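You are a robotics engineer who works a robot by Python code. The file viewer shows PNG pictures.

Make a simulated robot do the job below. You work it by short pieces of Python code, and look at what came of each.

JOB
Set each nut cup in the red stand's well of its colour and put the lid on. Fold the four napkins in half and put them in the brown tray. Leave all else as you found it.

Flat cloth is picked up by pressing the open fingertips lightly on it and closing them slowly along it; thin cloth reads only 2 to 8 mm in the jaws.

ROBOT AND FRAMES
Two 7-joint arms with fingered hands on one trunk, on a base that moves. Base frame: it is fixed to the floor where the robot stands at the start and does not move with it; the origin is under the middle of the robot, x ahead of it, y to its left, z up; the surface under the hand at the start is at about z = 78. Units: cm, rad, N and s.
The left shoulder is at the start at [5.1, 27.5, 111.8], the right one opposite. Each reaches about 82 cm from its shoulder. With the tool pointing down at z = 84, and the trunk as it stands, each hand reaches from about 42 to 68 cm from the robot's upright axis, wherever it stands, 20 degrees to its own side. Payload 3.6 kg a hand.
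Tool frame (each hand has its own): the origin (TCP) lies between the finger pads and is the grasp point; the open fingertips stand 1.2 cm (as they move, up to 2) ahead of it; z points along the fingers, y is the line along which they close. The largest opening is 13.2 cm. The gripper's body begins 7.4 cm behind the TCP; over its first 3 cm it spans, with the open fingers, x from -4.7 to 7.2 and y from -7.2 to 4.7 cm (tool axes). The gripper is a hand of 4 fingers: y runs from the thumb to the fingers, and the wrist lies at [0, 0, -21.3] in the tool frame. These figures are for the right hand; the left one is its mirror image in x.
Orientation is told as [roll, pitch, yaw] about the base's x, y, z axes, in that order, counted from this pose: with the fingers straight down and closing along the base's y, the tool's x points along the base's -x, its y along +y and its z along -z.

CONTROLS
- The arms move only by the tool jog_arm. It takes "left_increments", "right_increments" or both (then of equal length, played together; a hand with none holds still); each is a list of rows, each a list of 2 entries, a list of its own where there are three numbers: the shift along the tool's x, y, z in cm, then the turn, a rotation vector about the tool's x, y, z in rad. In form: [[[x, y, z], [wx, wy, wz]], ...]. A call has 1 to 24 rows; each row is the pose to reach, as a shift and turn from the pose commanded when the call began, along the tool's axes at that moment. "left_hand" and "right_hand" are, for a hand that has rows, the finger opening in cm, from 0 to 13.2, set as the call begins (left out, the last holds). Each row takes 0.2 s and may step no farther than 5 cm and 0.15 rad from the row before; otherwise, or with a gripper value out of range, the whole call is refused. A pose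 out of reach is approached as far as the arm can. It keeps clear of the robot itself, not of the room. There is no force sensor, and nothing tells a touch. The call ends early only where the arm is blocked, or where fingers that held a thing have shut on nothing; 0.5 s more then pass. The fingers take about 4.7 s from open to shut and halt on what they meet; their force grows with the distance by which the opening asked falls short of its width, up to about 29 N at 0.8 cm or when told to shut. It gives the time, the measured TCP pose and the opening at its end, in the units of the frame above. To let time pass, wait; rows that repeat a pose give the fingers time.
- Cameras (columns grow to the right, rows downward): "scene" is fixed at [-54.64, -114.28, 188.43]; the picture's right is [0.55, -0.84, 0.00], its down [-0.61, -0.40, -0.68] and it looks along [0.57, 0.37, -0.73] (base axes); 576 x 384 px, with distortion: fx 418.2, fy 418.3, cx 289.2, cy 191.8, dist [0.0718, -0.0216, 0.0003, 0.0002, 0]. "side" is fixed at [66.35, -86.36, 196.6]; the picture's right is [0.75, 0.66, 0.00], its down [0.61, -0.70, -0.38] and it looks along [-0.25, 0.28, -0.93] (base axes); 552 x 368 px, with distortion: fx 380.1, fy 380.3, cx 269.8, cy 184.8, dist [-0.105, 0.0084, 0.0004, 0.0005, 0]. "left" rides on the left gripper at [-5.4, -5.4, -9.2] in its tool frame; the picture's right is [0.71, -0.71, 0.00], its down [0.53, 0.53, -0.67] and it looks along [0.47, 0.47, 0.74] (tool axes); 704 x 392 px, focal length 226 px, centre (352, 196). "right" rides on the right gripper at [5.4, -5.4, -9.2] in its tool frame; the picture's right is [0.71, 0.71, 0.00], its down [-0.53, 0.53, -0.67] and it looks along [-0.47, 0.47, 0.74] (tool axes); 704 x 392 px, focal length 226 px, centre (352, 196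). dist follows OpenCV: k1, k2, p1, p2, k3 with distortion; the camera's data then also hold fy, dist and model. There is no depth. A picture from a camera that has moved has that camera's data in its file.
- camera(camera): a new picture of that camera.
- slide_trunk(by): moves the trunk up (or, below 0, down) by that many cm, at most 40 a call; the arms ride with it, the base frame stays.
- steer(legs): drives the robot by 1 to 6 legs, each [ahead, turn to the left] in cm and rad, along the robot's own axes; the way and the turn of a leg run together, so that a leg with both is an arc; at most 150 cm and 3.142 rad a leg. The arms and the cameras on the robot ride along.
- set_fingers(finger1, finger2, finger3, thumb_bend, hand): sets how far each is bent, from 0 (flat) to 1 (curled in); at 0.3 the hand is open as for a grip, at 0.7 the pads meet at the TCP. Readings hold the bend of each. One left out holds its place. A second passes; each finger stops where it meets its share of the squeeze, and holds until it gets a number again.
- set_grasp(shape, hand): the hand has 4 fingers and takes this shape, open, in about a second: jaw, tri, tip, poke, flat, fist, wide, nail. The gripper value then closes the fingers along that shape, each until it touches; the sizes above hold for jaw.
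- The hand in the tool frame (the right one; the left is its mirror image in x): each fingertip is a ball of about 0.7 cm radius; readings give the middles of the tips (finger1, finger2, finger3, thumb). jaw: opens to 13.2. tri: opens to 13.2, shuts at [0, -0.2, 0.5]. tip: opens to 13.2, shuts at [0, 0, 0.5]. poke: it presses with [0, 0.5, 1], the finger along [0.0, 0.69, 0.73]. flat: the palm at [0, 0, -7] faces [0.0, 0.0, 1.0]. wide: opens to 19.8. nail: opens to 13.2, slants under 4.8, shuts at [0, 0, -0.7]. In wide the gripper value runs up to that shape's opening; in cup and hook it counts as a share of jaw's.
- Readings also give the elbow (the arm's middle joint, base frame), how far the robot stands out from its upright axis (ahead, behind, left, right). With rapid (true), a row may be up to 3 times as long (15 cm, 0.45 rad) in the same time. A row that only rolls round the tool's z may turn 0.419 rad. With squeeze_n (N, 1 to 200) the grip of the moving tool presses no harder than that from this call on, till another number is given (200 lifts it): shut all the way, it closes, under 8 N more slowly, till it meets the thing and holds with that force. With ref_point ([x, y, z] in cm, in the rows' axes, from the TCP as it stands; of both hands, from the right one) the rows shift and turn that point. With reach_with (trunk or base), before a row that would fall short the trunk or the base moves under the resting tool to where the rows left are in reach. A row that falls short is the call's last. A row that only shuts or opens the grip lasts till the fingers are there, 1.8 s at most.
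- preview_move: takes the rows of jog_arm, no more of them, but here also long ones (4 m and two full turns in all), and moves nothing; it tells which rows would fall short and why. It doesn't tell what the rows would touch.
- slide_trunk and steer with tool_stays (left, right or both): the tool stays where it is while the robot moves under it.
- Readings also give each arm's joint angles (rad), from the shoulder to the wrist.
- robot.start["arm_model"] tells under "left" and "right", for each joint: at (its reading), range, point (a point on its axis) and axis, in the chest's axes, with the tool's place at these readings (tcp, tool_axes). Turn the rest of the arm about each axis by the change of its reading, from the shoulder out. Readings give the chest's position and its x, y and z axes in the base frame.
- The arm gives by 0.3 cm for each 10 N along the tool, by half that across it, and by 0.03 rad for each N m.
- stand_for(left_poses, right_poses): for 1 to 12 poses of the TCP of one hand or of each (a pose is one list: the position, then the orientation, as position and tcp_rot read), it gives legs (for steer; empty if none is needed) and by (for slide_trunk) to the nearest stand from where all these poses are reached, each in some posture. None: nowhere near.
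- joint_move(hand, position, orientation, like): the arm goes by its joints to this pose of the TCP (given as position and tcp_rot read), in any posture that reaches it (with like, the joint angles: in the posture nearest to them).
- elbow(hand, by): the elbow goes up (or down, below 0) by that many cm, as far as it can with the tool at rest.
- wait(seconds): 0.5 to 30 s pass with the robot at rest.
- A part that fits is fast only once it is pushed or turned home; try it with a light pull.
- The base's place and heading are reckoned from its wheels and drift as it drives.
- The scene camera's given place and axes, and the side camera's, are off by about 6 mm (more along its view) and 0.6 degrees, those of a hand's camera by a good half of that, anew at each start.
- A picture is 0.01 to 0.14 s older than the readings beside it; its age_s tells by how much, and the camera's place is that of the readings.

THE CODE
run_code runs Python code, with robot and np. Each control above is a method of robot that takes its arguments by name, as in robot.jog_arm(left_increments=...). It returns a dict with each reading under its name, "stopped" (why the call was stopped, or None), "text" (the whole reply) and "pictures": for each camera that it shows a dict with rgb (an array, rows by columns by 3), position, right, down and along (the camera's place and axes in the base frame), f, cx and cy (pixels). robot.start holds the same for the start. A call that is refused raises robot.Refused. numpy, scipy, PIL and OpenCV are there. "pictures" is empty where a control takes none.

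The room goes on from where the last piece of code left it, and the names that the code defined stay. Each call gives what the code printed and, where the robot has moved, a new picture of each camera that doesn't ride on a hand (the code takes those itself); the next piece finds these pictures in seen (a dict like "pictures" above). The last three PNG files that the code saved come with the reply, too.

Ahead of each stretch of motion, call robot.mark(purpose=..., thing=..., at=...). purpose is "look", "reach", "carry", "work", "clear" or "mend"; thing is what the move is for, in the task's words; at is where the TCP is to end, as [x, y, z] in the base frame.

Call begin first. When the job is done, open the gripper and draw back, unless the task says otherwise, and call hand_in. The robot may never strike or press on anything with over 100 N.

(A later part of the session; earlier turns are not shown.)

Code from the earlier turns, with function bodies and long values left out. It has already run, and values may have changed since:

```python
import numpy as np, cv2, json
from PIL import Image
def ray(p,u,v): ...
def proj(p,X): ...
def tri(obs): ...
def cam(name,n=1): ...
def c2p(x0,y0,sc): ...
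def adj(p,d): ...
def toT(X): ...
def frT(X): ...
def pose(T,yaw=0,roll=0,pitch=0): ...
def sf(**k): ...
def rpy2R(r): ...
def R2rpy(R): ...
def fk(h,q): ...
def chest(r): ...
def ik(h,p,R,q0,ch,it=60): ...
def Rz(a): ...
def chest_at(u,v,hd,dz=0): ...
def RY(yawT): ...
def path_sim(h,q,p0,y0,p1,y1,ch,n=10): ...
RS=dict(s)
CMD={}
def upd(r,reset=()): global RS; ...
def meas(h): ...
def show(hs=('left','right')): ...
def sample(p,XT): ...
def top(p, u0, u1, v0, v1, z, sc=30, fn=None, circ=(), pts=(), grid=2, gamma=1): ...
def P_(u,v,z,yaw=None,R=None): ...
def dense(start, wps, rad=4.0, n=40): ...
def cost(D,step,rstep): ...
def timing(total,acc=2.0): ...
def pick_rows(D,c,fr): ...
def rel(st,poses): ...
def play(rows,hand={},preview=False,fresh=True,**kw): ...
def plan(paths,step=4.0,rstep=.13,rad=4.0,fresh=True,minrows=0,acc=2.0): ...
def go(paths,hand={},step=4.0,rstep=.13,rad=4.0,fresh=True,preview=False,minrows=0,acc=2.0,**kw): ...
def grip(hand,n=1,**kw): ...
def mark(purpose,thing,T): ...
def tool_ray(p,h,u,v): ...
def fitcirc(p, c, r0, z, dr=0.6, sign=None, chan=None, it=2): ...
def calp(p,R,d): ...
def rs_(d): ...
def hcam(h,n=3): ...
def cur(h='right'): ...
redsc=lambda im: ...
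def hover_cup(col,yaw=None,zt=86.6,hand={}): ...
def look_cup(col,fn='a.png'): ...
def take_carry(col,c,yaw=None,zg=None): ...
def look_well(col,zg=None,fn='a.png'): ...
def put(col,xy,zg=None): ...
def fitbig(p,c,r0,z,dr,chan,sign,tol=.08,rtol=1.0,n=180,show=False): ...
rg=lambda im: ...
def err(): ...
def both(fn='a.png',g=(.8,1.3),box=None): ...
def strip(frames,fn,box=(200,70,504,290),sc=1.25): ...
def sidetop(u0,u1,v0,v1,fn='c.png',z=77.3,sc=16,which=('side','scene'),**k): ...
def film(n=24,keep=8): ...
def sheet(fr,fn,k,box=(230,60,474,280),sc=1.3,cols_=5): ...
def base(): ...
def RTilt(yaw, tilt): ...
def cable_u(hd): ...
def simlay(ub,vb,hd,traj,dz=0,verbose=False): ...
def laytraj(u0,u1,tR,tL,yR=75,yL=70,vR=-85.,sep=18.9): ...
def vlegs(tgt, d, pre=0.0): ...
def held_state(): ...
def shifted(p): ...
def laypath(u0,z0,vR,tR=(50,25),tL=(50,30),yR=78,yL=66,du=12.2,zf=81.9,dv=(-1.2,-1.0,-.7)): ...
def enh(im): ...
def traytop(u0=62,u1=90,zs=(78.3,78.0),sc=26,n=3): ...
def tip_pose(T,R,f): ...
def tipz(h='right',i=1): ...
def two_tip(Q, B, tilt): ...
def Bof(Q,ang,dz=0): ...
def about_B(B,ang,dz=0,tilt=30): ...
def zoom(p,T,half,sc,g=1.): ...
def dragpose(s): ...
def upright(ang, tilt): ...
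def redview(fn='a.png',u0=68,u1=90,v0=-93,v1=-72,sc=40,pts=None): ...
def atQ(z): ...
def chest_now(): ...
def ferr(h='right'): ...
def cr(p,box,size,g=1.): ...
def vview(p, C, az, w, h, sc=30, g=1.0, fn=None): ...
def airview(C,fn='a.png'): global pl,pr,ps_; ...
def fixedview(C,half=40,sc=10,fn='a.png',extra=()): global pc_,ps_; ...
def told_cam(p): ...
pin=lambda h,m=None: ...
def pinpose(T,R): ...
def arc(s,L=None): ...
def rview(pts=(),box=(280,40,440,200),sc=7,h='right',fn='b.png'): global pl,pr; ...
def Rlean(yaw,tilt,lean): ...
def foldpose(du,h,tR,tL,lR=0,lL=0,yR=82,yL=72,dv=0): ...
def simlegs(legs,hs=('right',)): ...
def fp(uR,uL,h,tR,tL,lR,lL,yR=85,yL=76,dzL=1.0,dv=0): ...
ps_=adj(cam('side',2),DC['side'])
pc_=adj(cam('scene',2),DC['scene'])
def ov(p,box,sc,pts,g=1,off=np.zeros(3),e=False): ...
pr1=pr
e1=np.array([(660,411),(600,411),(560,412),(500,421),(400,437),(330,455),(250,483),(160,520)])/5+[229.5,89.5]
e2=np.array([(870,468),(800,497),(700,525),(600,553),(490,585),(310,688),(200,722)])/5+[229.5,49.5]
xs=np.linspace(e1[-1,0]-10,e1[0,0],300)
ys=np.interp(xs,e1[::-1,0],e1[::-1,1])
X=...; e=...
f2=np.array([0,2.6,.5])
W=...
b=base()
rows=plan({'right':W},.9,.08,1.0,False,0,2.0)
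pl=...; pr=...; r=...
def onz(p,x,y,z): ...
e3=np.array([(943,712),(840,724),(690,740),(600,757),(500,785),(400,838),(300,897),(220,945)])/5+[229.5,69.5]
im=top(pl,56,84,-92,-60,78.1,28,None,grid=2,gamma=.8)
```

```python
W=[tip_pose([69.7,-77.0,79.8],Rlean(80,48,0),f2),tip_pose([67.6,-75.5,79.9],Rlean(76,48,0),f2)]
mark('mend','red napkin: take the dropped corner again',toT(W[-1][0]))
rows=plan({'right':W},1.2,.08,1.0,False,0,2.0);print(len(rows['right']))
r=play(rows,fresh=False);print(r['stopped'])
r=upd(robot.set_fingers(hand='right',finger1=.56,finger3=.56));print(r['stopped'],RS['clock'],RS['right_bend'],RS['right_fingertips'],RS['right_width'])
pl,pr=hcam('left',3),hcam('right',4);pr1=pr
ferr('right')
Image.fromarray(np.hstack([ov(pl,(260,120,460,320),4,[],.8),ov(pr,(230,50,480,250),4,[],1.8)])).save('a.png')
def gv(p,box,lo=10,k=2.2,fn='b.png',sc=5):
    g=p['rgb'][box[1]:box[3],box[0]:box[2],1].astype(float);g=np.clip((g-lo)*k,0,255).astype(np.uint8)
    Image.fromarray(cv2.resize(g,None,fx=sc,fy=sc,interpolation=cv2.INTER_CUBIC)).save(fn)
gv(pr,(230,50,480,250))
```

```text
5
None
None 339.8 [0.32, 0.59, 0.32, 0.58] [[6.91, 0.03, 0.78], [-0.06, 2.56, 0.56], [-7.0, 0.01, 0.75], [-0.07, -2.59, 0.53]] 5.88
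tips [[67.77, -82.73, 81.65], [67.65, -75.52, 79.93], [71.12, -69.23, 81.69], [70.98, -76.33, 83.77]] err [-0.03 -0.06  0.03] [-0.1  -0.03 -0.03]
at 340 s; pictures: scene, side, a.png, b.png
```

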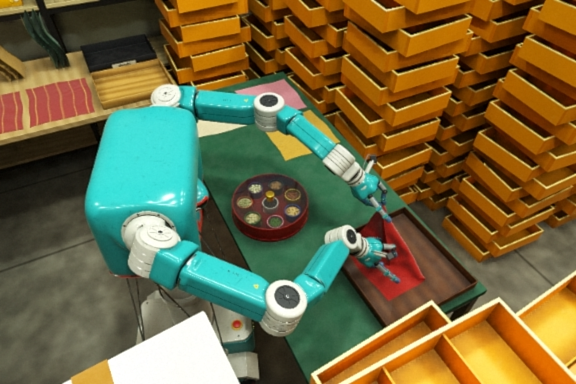

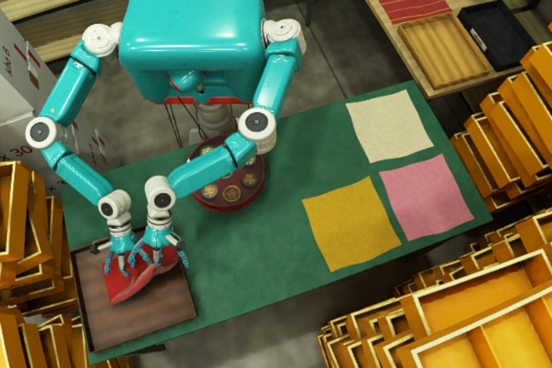

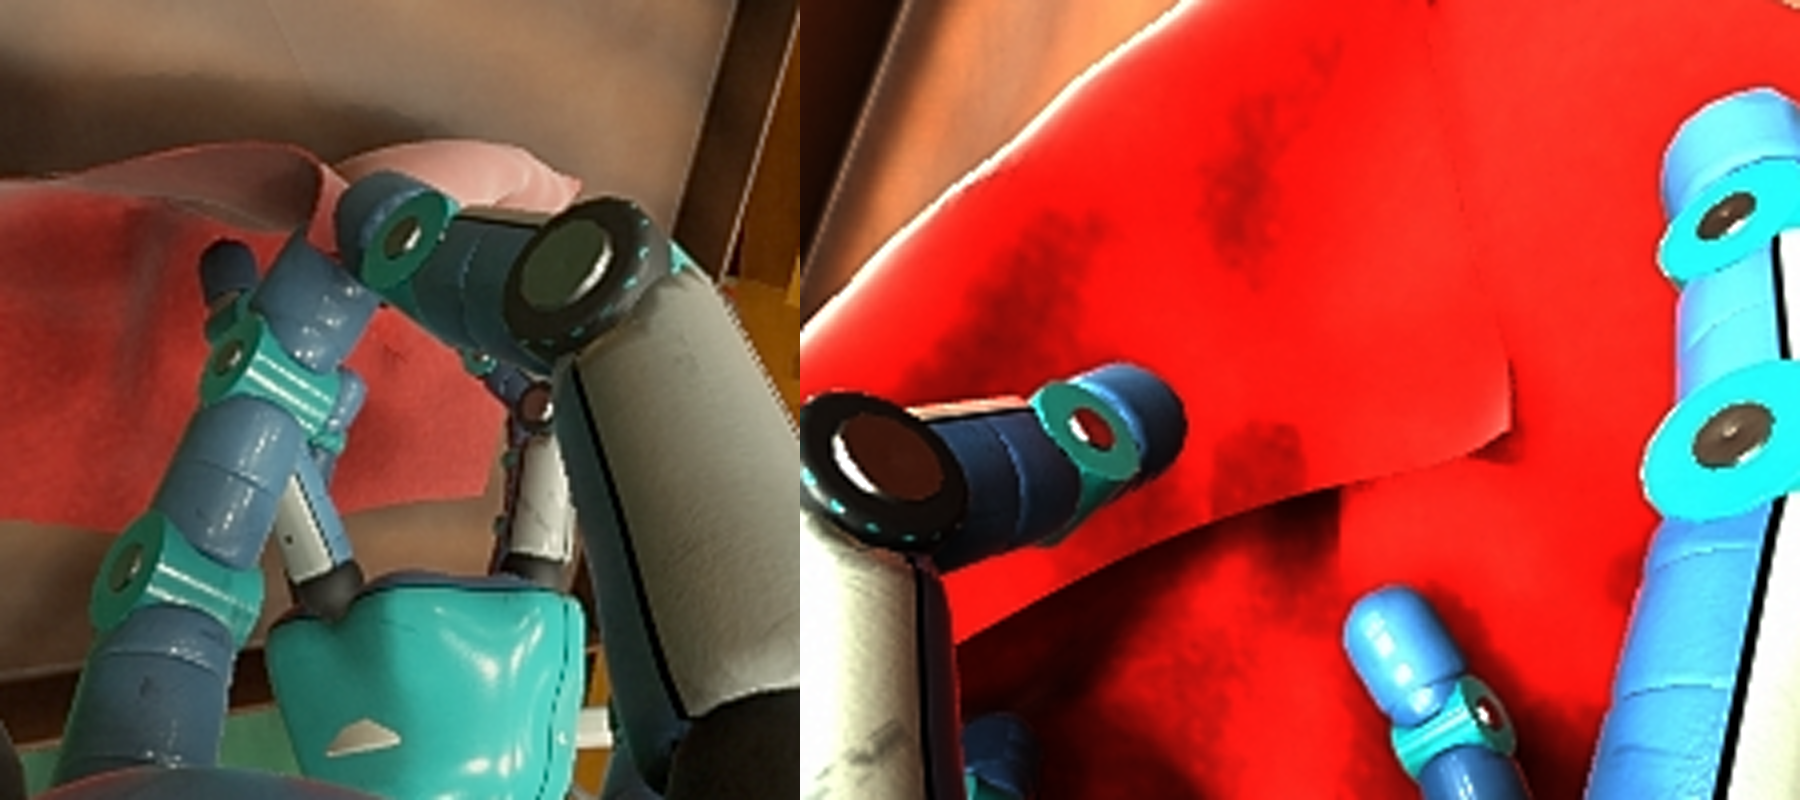

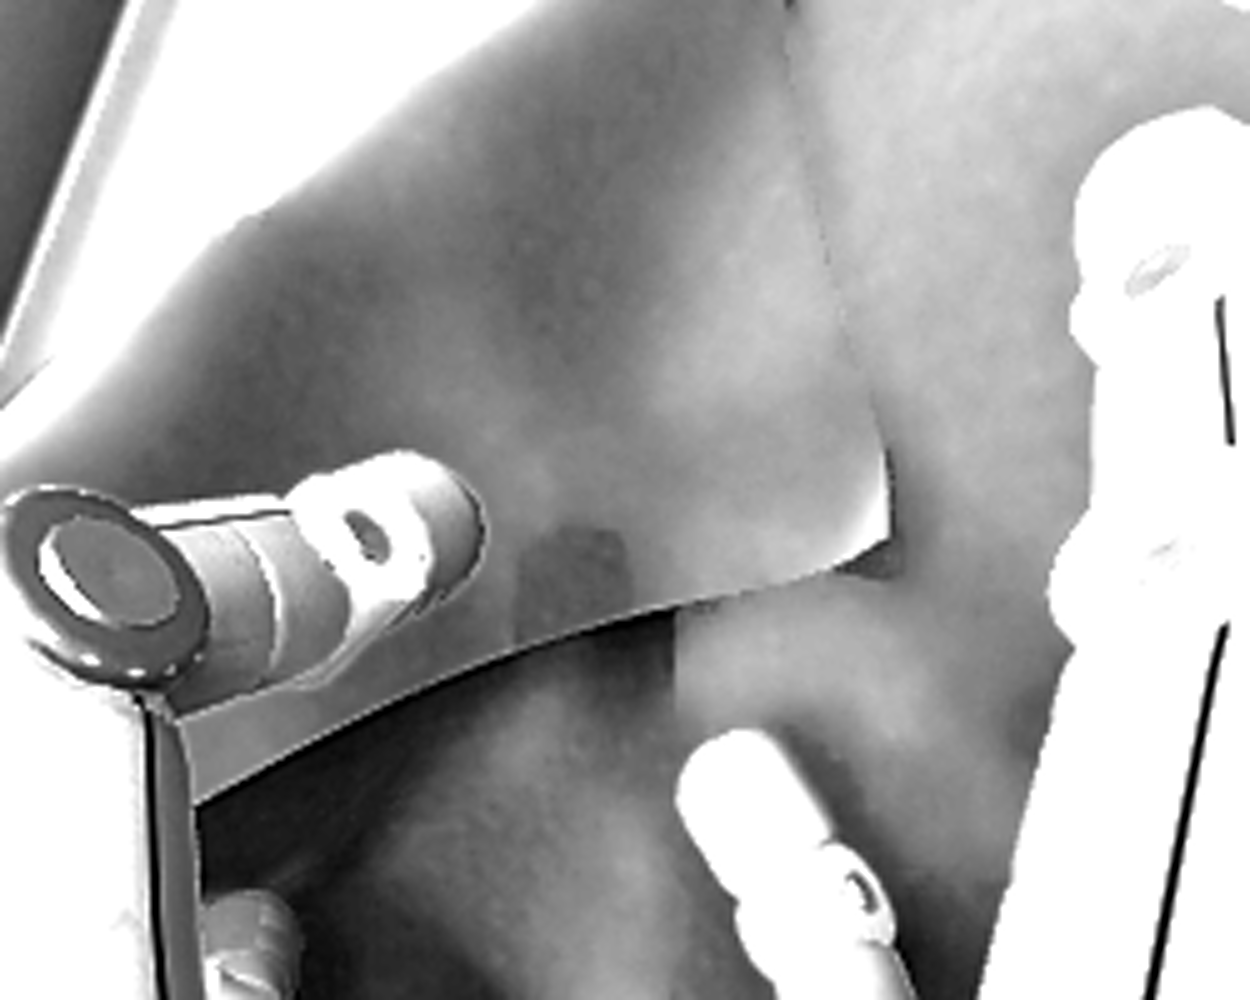

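```python
e4=np.array([(890,538),(835,566),(760,587),(675,607),(570,635),(460,673),(330,730),(195,805)])/5+[229.5,49.5]
print(toT(np.array(pr['position'])))
for q in e4: print(q,[onz(pr,*q,z)[:2].round(1).tolist() for z in(78.1,79,80,81,82,83,84)])
fixedview([72,-73,84],half=36,sc=12,fn='c.png')
Image.fromarray(cr(pr,(0,0,704,392),(1408,784),1.3)).save('a.png')
print(pin('left'))
```

```text
[ 64.48 -80.62  92.56]
[407.5 157.1] [[69.0, -78.6], [68.7, -78.7], [68.4, -78.9], [68.1, -79.0], [67.8, -79.1], [67.5, -79.3], [67.2, -79.4]]
[396.5 162.7] [[69.3, -77.9], [69.0, -78.0], [68.7, -78.2], [68.4, -78.4], [68.0, -78.6], [67.7, -78.8], [67.3, -79.0]]
[381.5 166.9] [[70.0, -77.0], [69.6, -77.2], [69.2, -77.4], [68.9, -77.7], [68.5, -77.9], [68.1, -78.2], [67.7, -78.4]]
[364.5 170.9] [[70.8, -75.9], [70.4, -76.2], [70.0, -76.5], [69.5, -76.8], [69.1, -77.2], [68.7, -77.5], [68.2, -77.8]]
[343.5 176.5] [[71.9, -74.4], [71.4, -74.8], [70.9, -75.2], [70.4, -75.6], [69.9, -76.1], [69.4, -76.5], [68.9, -76.9]]
[321.5 184.1] [[73.1, -72.5], [72.5, -73.0], [72.0, -73.5], [71.4, -74.1], [70.8, -74.7], [70.2, -75.2], [69.6, -75.8]]
[295.5 195.5] [[74.6, -69.7], [74.0, -70.4], [73.3, -71.1], [72.6, -71.9], [71.9, -72.6], [71.2, -73.4], [70.5, -74.2]]
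[268.5 210.5] [[76.3, -66.0], [75.5, -66.9], [74.7, -67.9], [73.9, -68.9], [73.1, -70.0], [72.3, -71.0], [71.5, -72.0]]
origin 101 237
origin 353 210
[ 73.21 -64.66  93.9 ]
at 340 s; pictures: c.png, a.png
```

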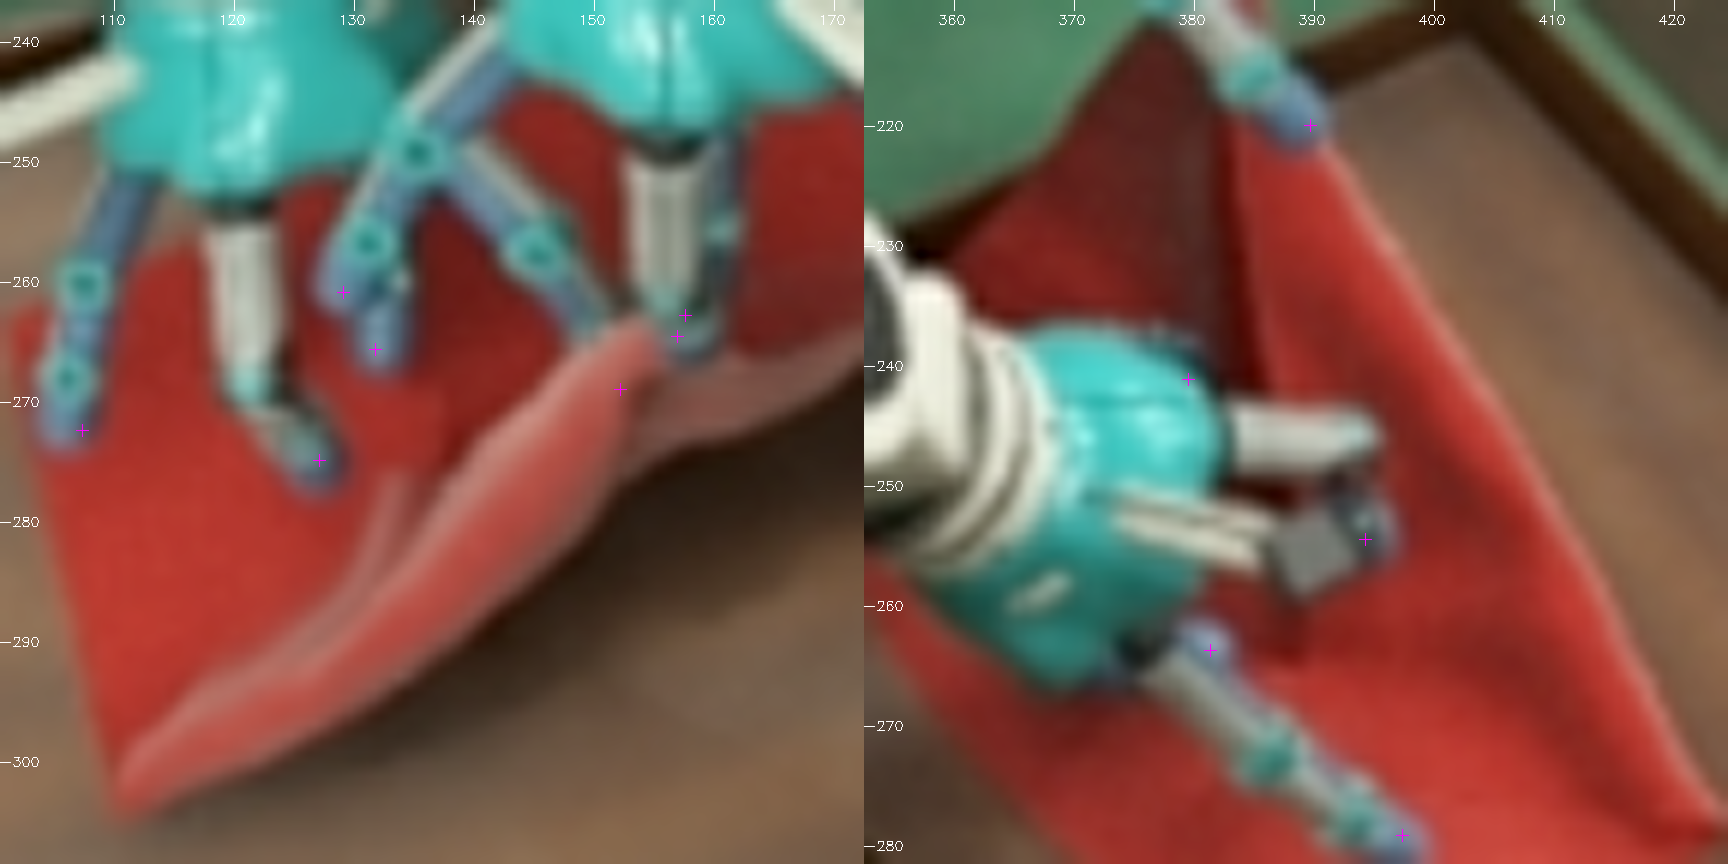

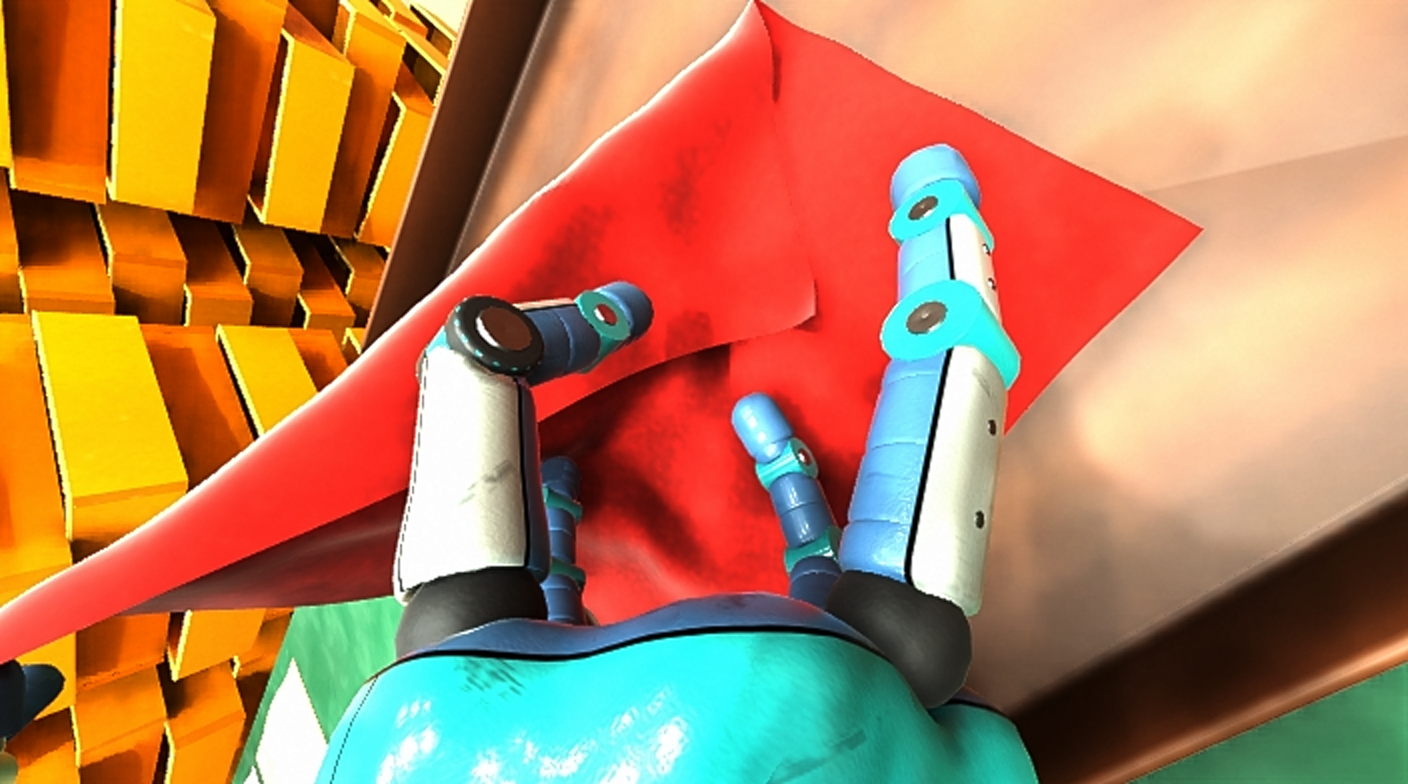

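```python
sc_pts=np.array([(1234,130),(1245,220),(1262,320),(1275,400),(1296,490),(1308,570),(1306,640)],float);sc_pts=np.c_[(sc_pts[:,0]-864)/12+353-.5,sc_pts[:,1]/12+210-.5]
ee=np.vstack([e4,np.array([(405,491),(260,555),(120,612)])/2-.5])
tt=np.linspace(0,len(ee)-1,500);cx=np.interp(tt,np.arange(len(ee)),ee[:,0]);cy=np.interp(tt,np.arange(len(ee)),ee[:,1])
pcT=told_cam(pc_)
for q in sc_pts:
    res=[tri([(pcT,*q),(pr,x,y)]) for x,y in zip(cx,cy)]
    i=int(np.argmin([e[0] for X,e in res]));print(q.round(1),toT(res[i][0]),res[i][1],round(tt[i],2))
```

```text
[383.3 220.3] [ 71.59 -68.05  90.48] [0.0, 0.0] 9.52
[384.2 227.8] [ 71.16 -69.59  88.84] [0.0, 0.0] 8.64
[385.7 236.2] [ 70.09 -71.97  88.15] [0.0, 0.0] 8.04
[386.8 242.8] [ 79.31 -64.99  70.64] [0.0, 0.0] 5.79
[388.5 250.3] [ 72.81 -72.23  79.51] [0.0, 0.0] 5.43
[389.5 257. ] [ 70.21 -75.57  81.91] [0.0, 0.0] 4.33
[389.3 262.8] [ 71.56 -75.06  77.16] [0.0, 0.0] 3.33
at 340 s; pictures: none, as the robot has not moved
```

```python
r=upd(robot.set_fingers(hand='right',finger1=.52,finger3=.54,thumb_bend=.22));print(r['stopped'],RS['clock'],RS['right_bend'],RS['right_fingertips'],RS['right_width'])
pl,pr=hcam('left',3),hcam('right',4)
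ferr('right')
Image.fromarray(cr(pr,(0,0,704,392),(1408,784),1.3)).save('a.png')
```

```text
None 341.1 [0.42, 0.59, 0.43, 0.38] [[5.21, 0.03, 1.01], [-0.06, 2.56, 0.56], [-4.92, -0.04, 1.1], [0.03, -6.37, 0.48]] 6.8
tips [[68.35, -81.12, 81.5], [67.65, -75.52, 79.93], [70.9, -71.32, 81.49], [73.38, -77.03, 86.6]] err [-0.03 -0.06  0.03] [-0.1  -0.03 -0.03]
at 341 s; pictures: scene, side, a.png
```

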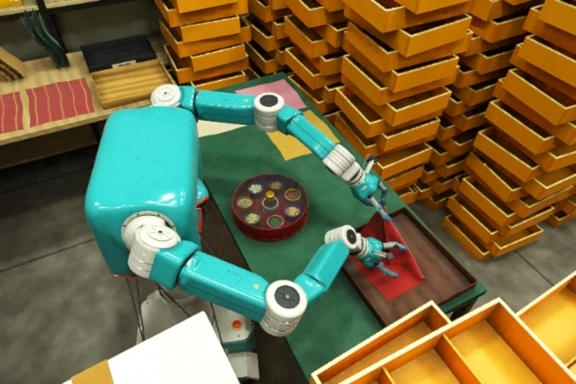

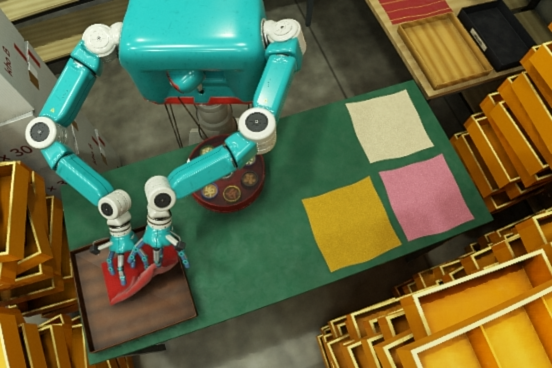

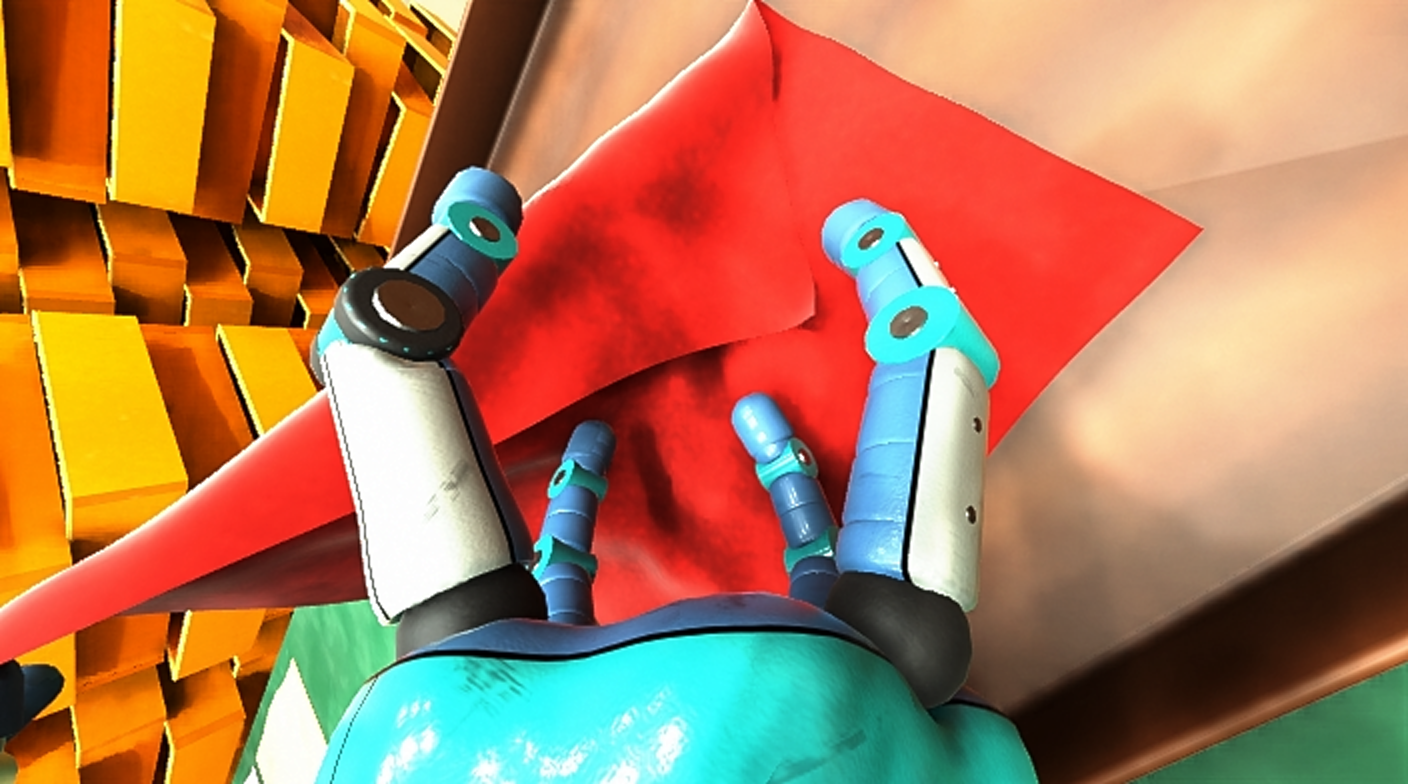

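```python
f2=np.array(RS['right_fingertips'][1])
W=[tip_pose([68.6,-73.6,79.5],Rlean(70,50,0),f2)]
rows=plan({'right':W},.7,.04,1.0,False,5,2.0);print(len(rows['right']))
r=play(rows,fresh=False);print(r['stopped'],RS['clock'],RS['right_bend'],RS['right_fingertips'],RS['right_width'])
pr1=pr;pl,pr=hcam('left',3),hcam('right',4)
ferr('right')
Image.fromarray(cr(pr,(0,0,704,392),(1408,784),1.3)).save('a.png')
fixedview([72,-73,84],half=36,sc=12,fn='c.png')
```

```text
7
None 342.9 [0.52, 0.59, 0.54, 0.31] [[3.67, -0.01, 0.61], [-0.06, 2.56, 0.56], [-3.25, 0.04, 0.51], [0.01, -8.54, -0.11]] 7.75
tips [[68.92, -77.66, 81.42], [68.61, -73.58, 79.48], [71.19, -71.13, 81.44], [74.81, -75.91, 88.41]] err [ 0.01  0.02 -0.02] [0.02 0.03 0.02]
origin 101 237
origin 353 210
at 343 s; pictures: scene, side, a.png, c.png
```

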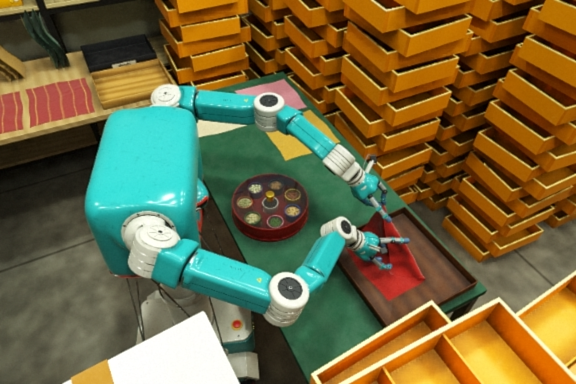

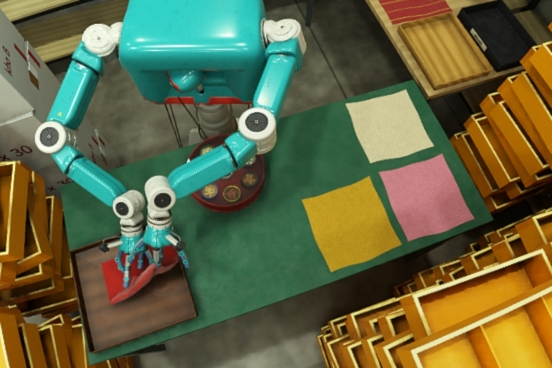

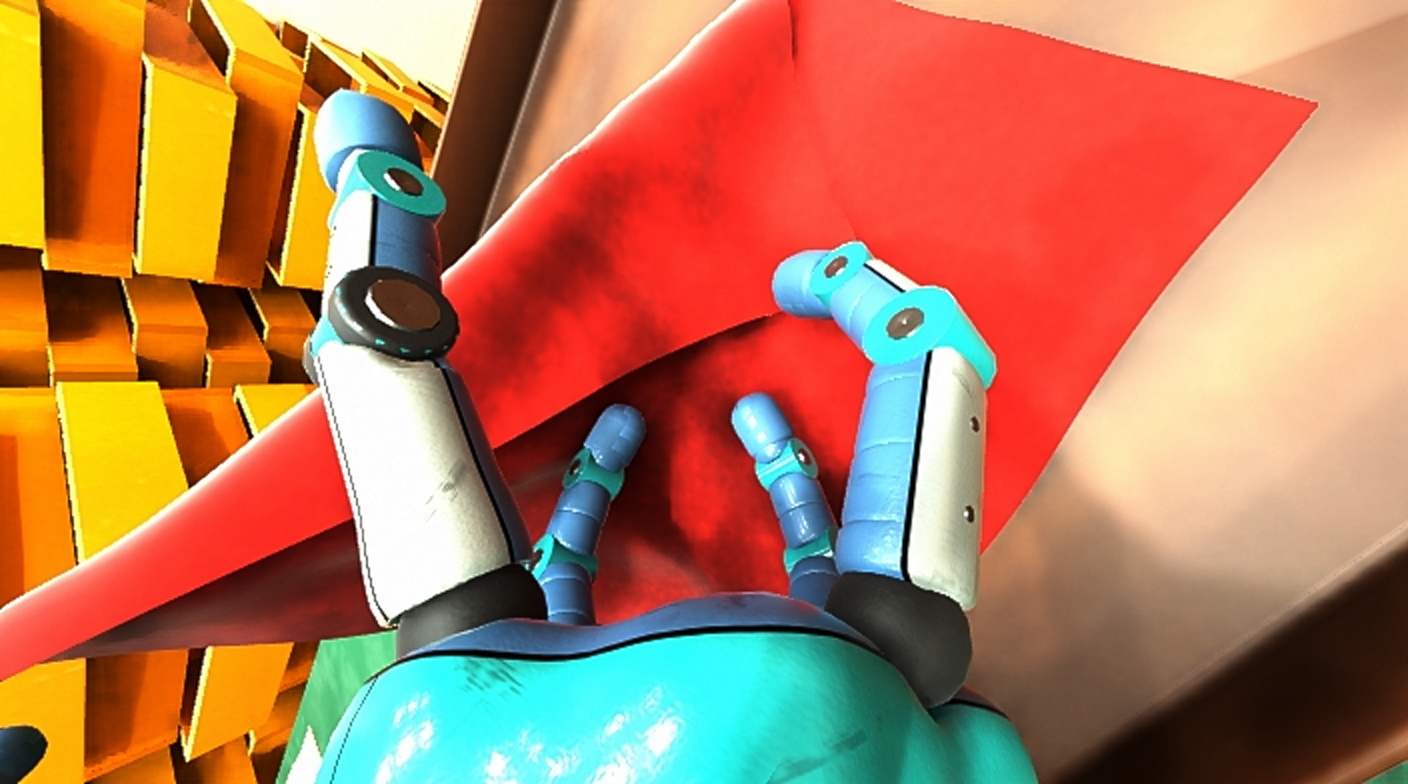

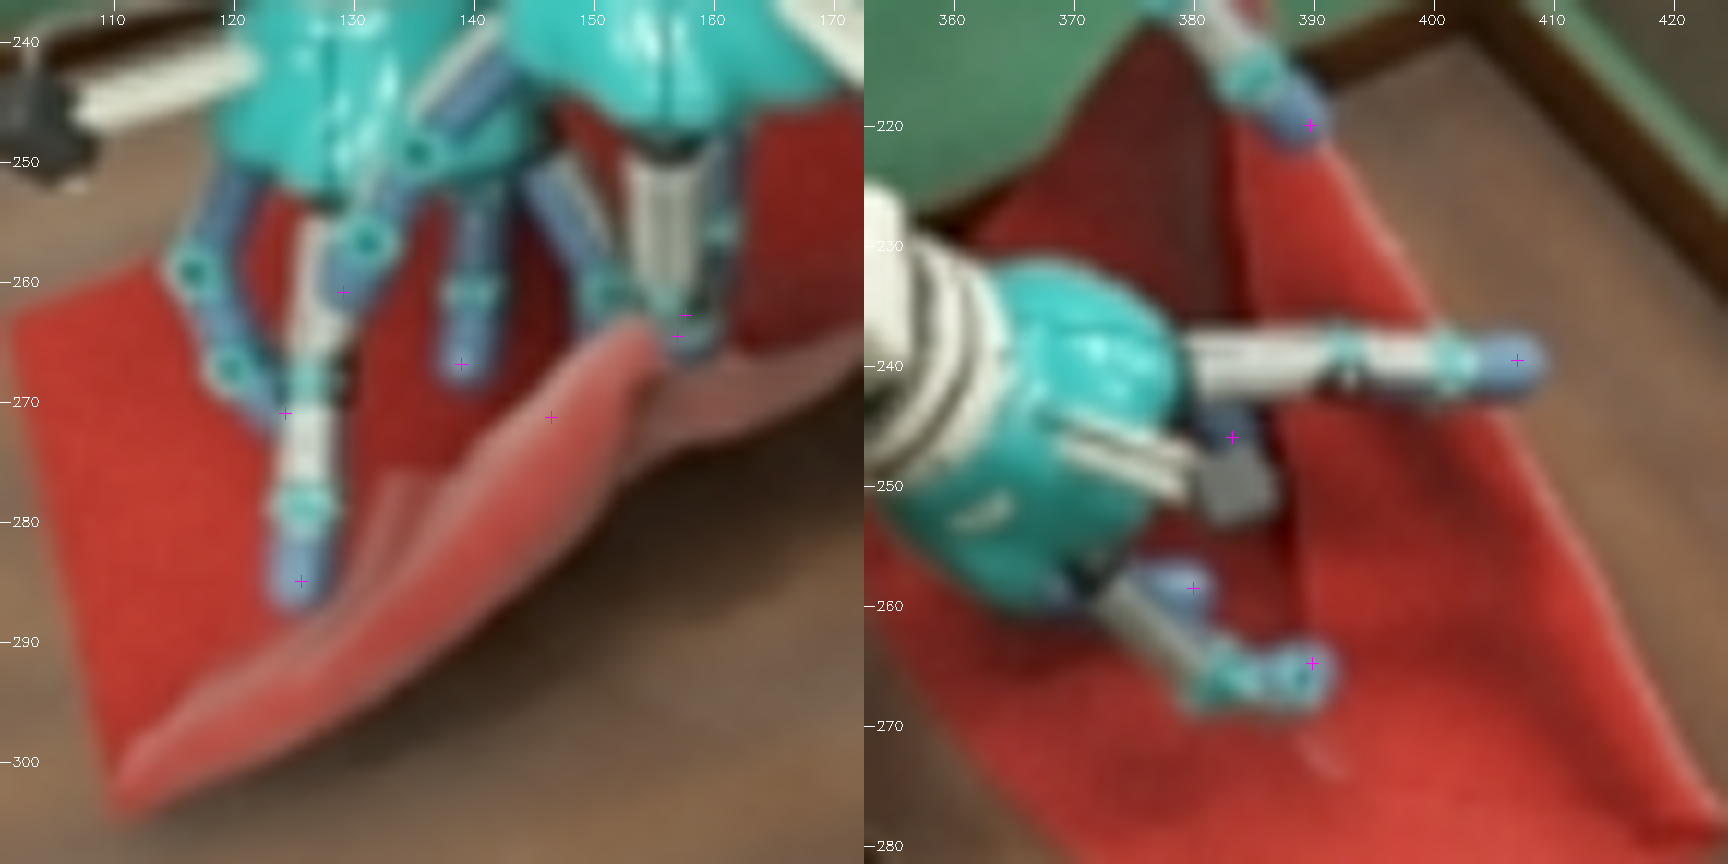

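```python
ee=np.array([(830,298),(778,313),(740,325),(700,341),(640,368),(600,389),(550,416),(495,447),(352,520),(90,652)])/2-.5
tt=np.linspace(0,len(ee)-1,600);cx=np.interp(tt,np.arange(len(ee)),ee[:,0]);cy=np.interp(tt,np.arange(len(ee)),ee[:,1])
psT=told_cam(ps_)
sp=np.array([(385,470),(410,470),(440,472),(470,450),(520,400),(580,350)],float)/12+[100.5,236.5]
for q in sp:
    res=[tri([(psT,*q),(pr,x,y)]) for x,y in zip(cx,cy)]
    i=int(np.argmin([np.linalg.norm(proj(pr,X)[0]-[x,y]) for (X,e),x,y in zip(res,cx,cy)]));print('side',q.round(1),toT(res[i][0]),res[i][1],round(tt[i],2))
for q in e4[3:]:
    res=[tri([(pr1,*q),(pr,x,y)]) for x,y in zip(cx,cy)]
    i=int(np.argmin([np.linalg.norm(proj(pr,X)[0]-[x,y]) for (X,e),x,y in zip(res,cx,cy)]));print('rr',q.round(1),toT(res[i][0]),res[i][1],round(tt[i],2))
print(toT(np.array(pr['position'])))
```

```text
side [132.6 275.7] [ 70.4  -76.35  78.52] [0.0, 0.0] 0.93
side [134.7 275.7] [ 70.87 -75.41  79.59] [0.0, 0.0] 2.01
side [137.2 275.8] [ 71.33 -74.49  80.26] [0.0, 0.0] 2.93
side [139.7 274. ] [ 71.55 -73.05  82.34] [0.0, 0.0] 4.19
side [143.8 269.8] [ 71.59 -70.67  85.69] [0.0, 0.0] 7.02
side [148.8 265.7] [ 71.83 -68.07  89.34] [0.0, 0.0] 8.32
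rr [364.5 170.9] [ 70.33 -76.21  79.13] [0.0, 0.0] 1.14
rr [343.5 176.5] [ 70.87 -75.2   80.04] [0.0, 0.0] 2.28
rr [321.5 184.1] [ 71.44 -74.01  80.85] [0.0, 0.0] 3.31
rr [295.5 195.5] [ 71.53 -72.99  82.47] [0.0, 0.0] 4.28
rr [268.5 210.5] [ 71.11 -72.39  84.41] [0.0, 0.0] 5.51
[ 64.48 -78.17  92.05]
at 343 s; pictures: none, as the robot has not moved
```

```python
W=[tip_pose([71.3,-72.7,79.15],Rlean(72,50,0),f2),tip_pose([72.4,-73.5,79.05],Rlean(74,50,0),f2),tip_pose([72.1,-75.8,79.05],Rlean(76,50,0),f2)]
rows=plan({'right':W},.7,.04,1.0,False,5,2.0);print(len(rows['right']))
r=play(rows,fresh=False);print(r['stopped'],RS['clock'],RS['right_bend'])
pr1=pr;pl,pr=hcam('left',3),hcam('right',4)
ferr('right')
Image.fromarray(cr(pr,(200,40,520,320),(1280,1120),1.3)).save('a.png')
fixedview([72,-75,82],half=36,sc=12,fn='c.png')
```

```text
11
None 345.4 [0.52, 0.59, 0.54, 0.31]
tips [[72.81, -79.79, 81.01], [72.09, -75.76, 79.08], [74.41, -73.06, 81.04], [78.51, -77.46, 88.0]] err [-0.01  0.03  0.03] [-0.1   0.19  0.16]
origin 97 240
origin 355 218
at 345 s; pictures: scene, side, a.png, c.png
```

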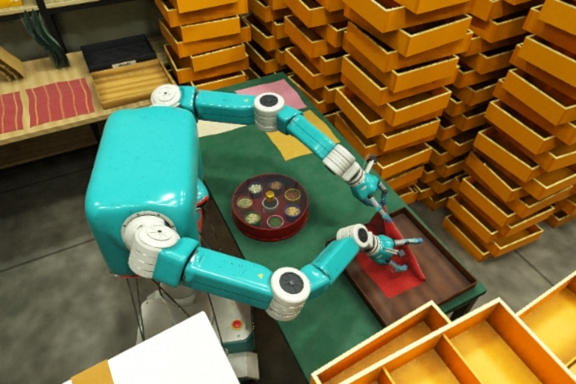

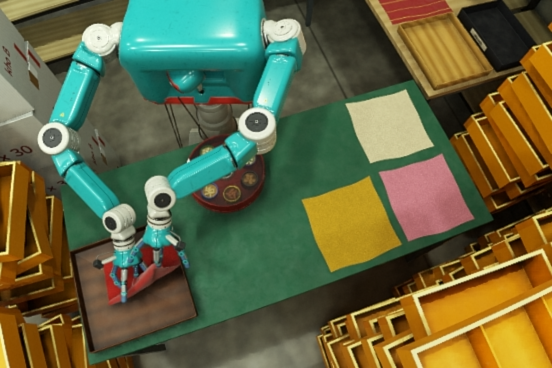

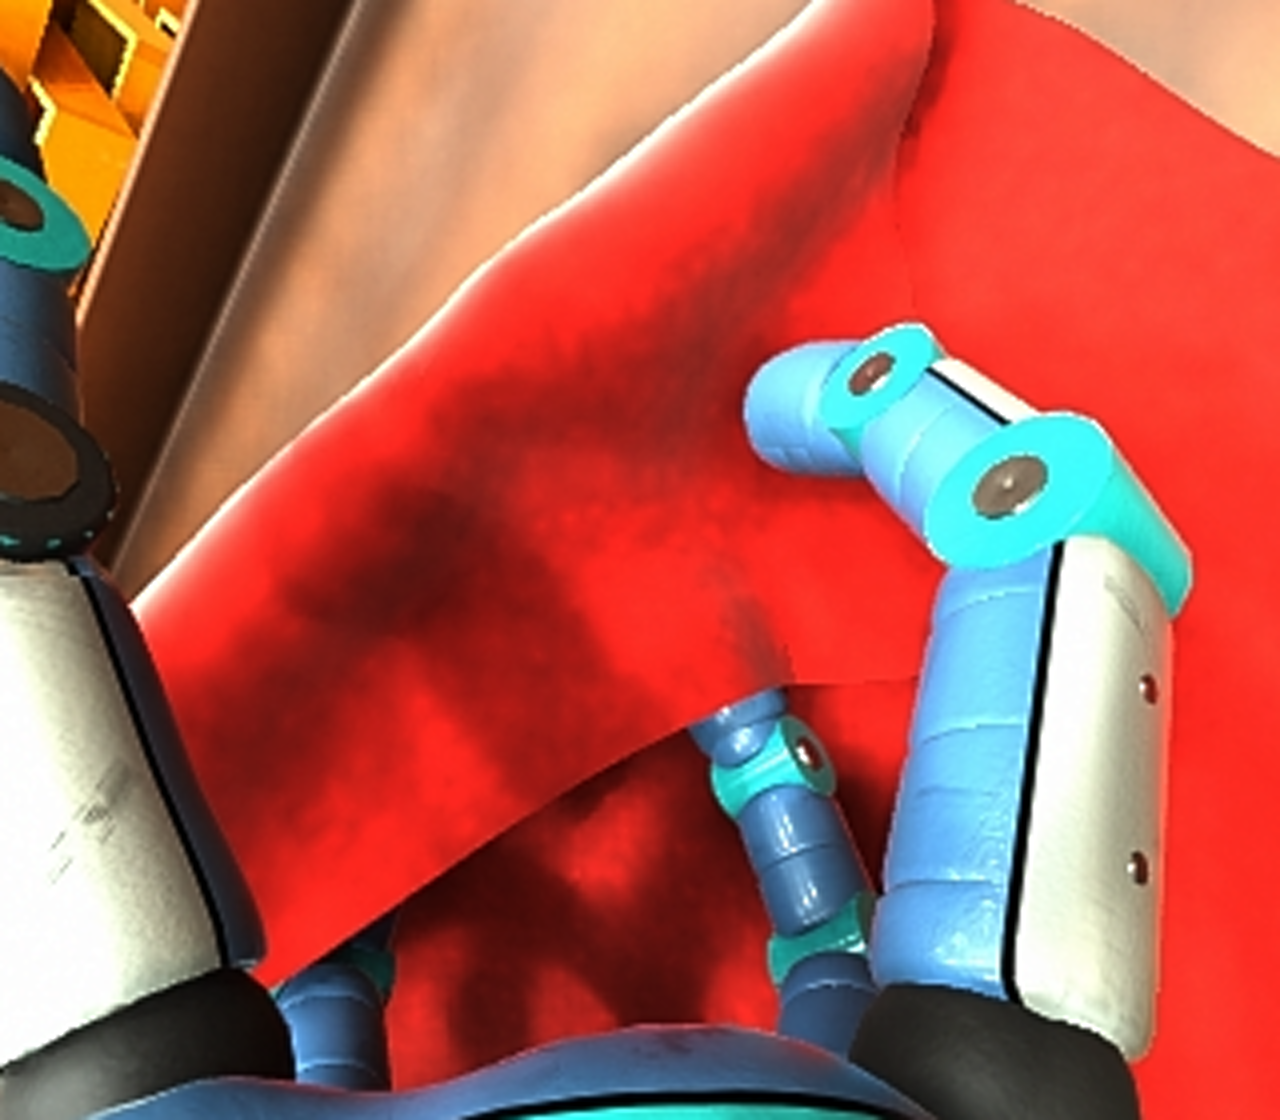

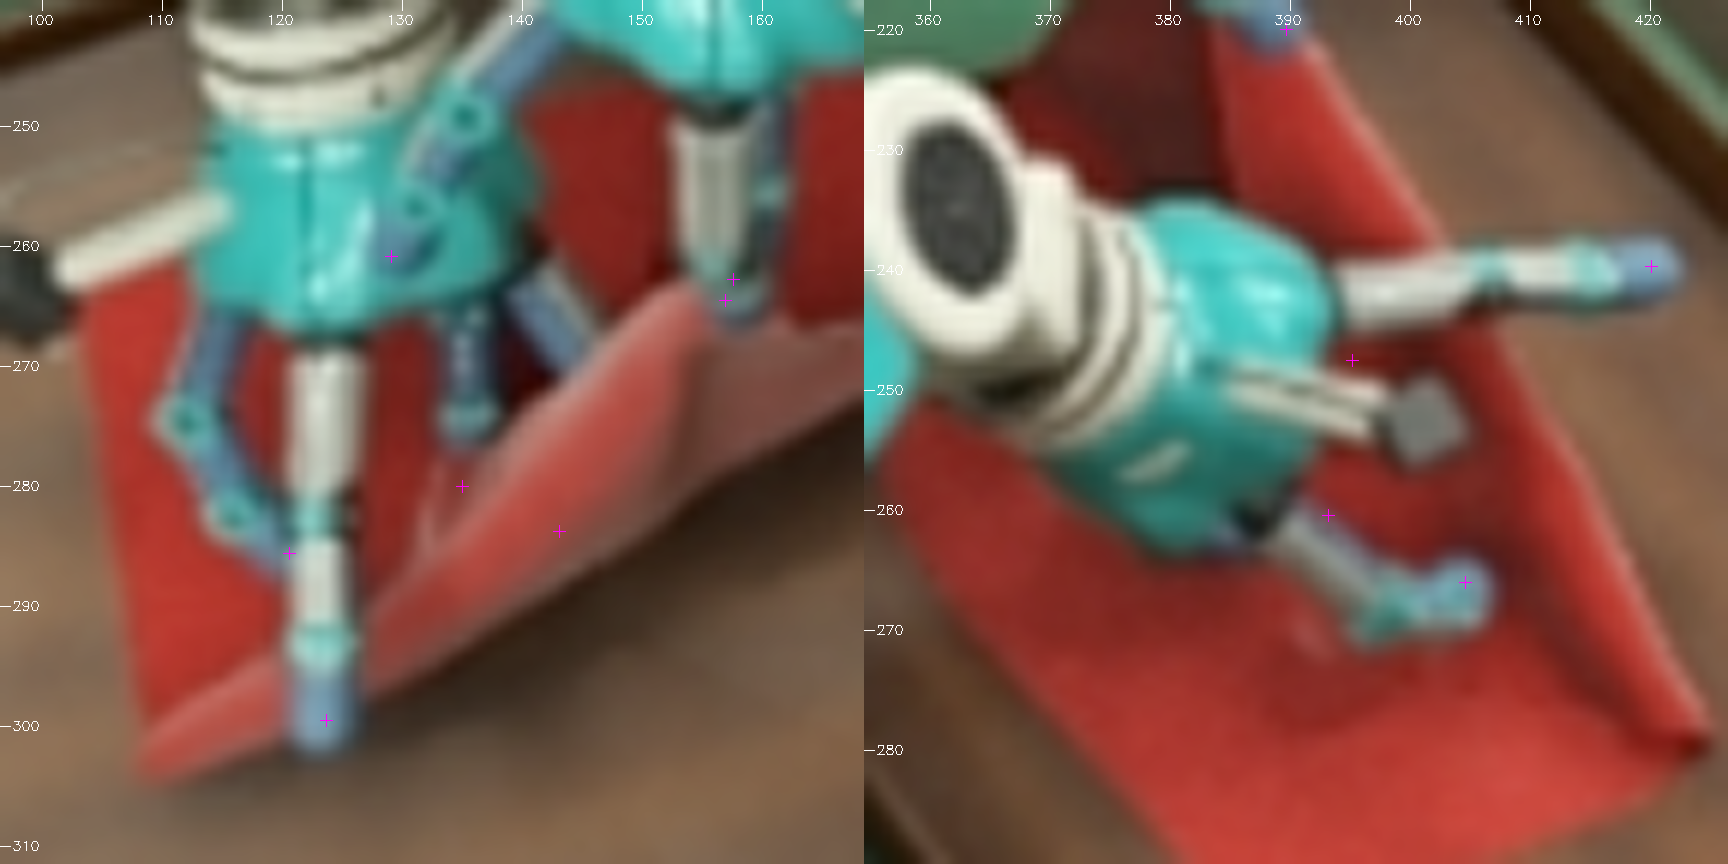

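```python
print('corner',onz(told_cam(pc_),393,271.3,78.4))
W=[tip_pose([71.1,-77.7,79.5],Rlean(80,50,0),f2)]
rows=plan({'right':W},.6,.04,1.0,False,4,2.0);print(len(rows['right']))
r=play(rows,fresh=False);print(r['stopped'],RS['clock'],RS['right_bend'])
pr1=pr;pl,pr=hcam('left',3),hcam('right',4)
ferr('right')
Image.fromarray(cr(pr,(200,40,520,320),(1280,1120),1.3)).save('a.png')
Image.fromarray(cr(pl,(280,130,440,290),(960,960),.8)).save('b.png')
fixedview([72,-77,80],half=30,sc=14,fn='c.png')
```

```text
corner [ 70.03 -78.61  78.4 ]
6
None 347.0 [0.52, 0.59, 0.54, 0.31]
tips [[72.04, -81.72, 81.48], [71.05, -77.76, 79.54], [73.17, -74.9, 81.5], [77.55, -78.99, 88.47]] err [-0.05 -0.06  0.04] [0.02 0.3  0.1 ]
origin 99 249
origin 364 233
at 347 s; pictures: scene, side, a.png, b.png, c.png
```

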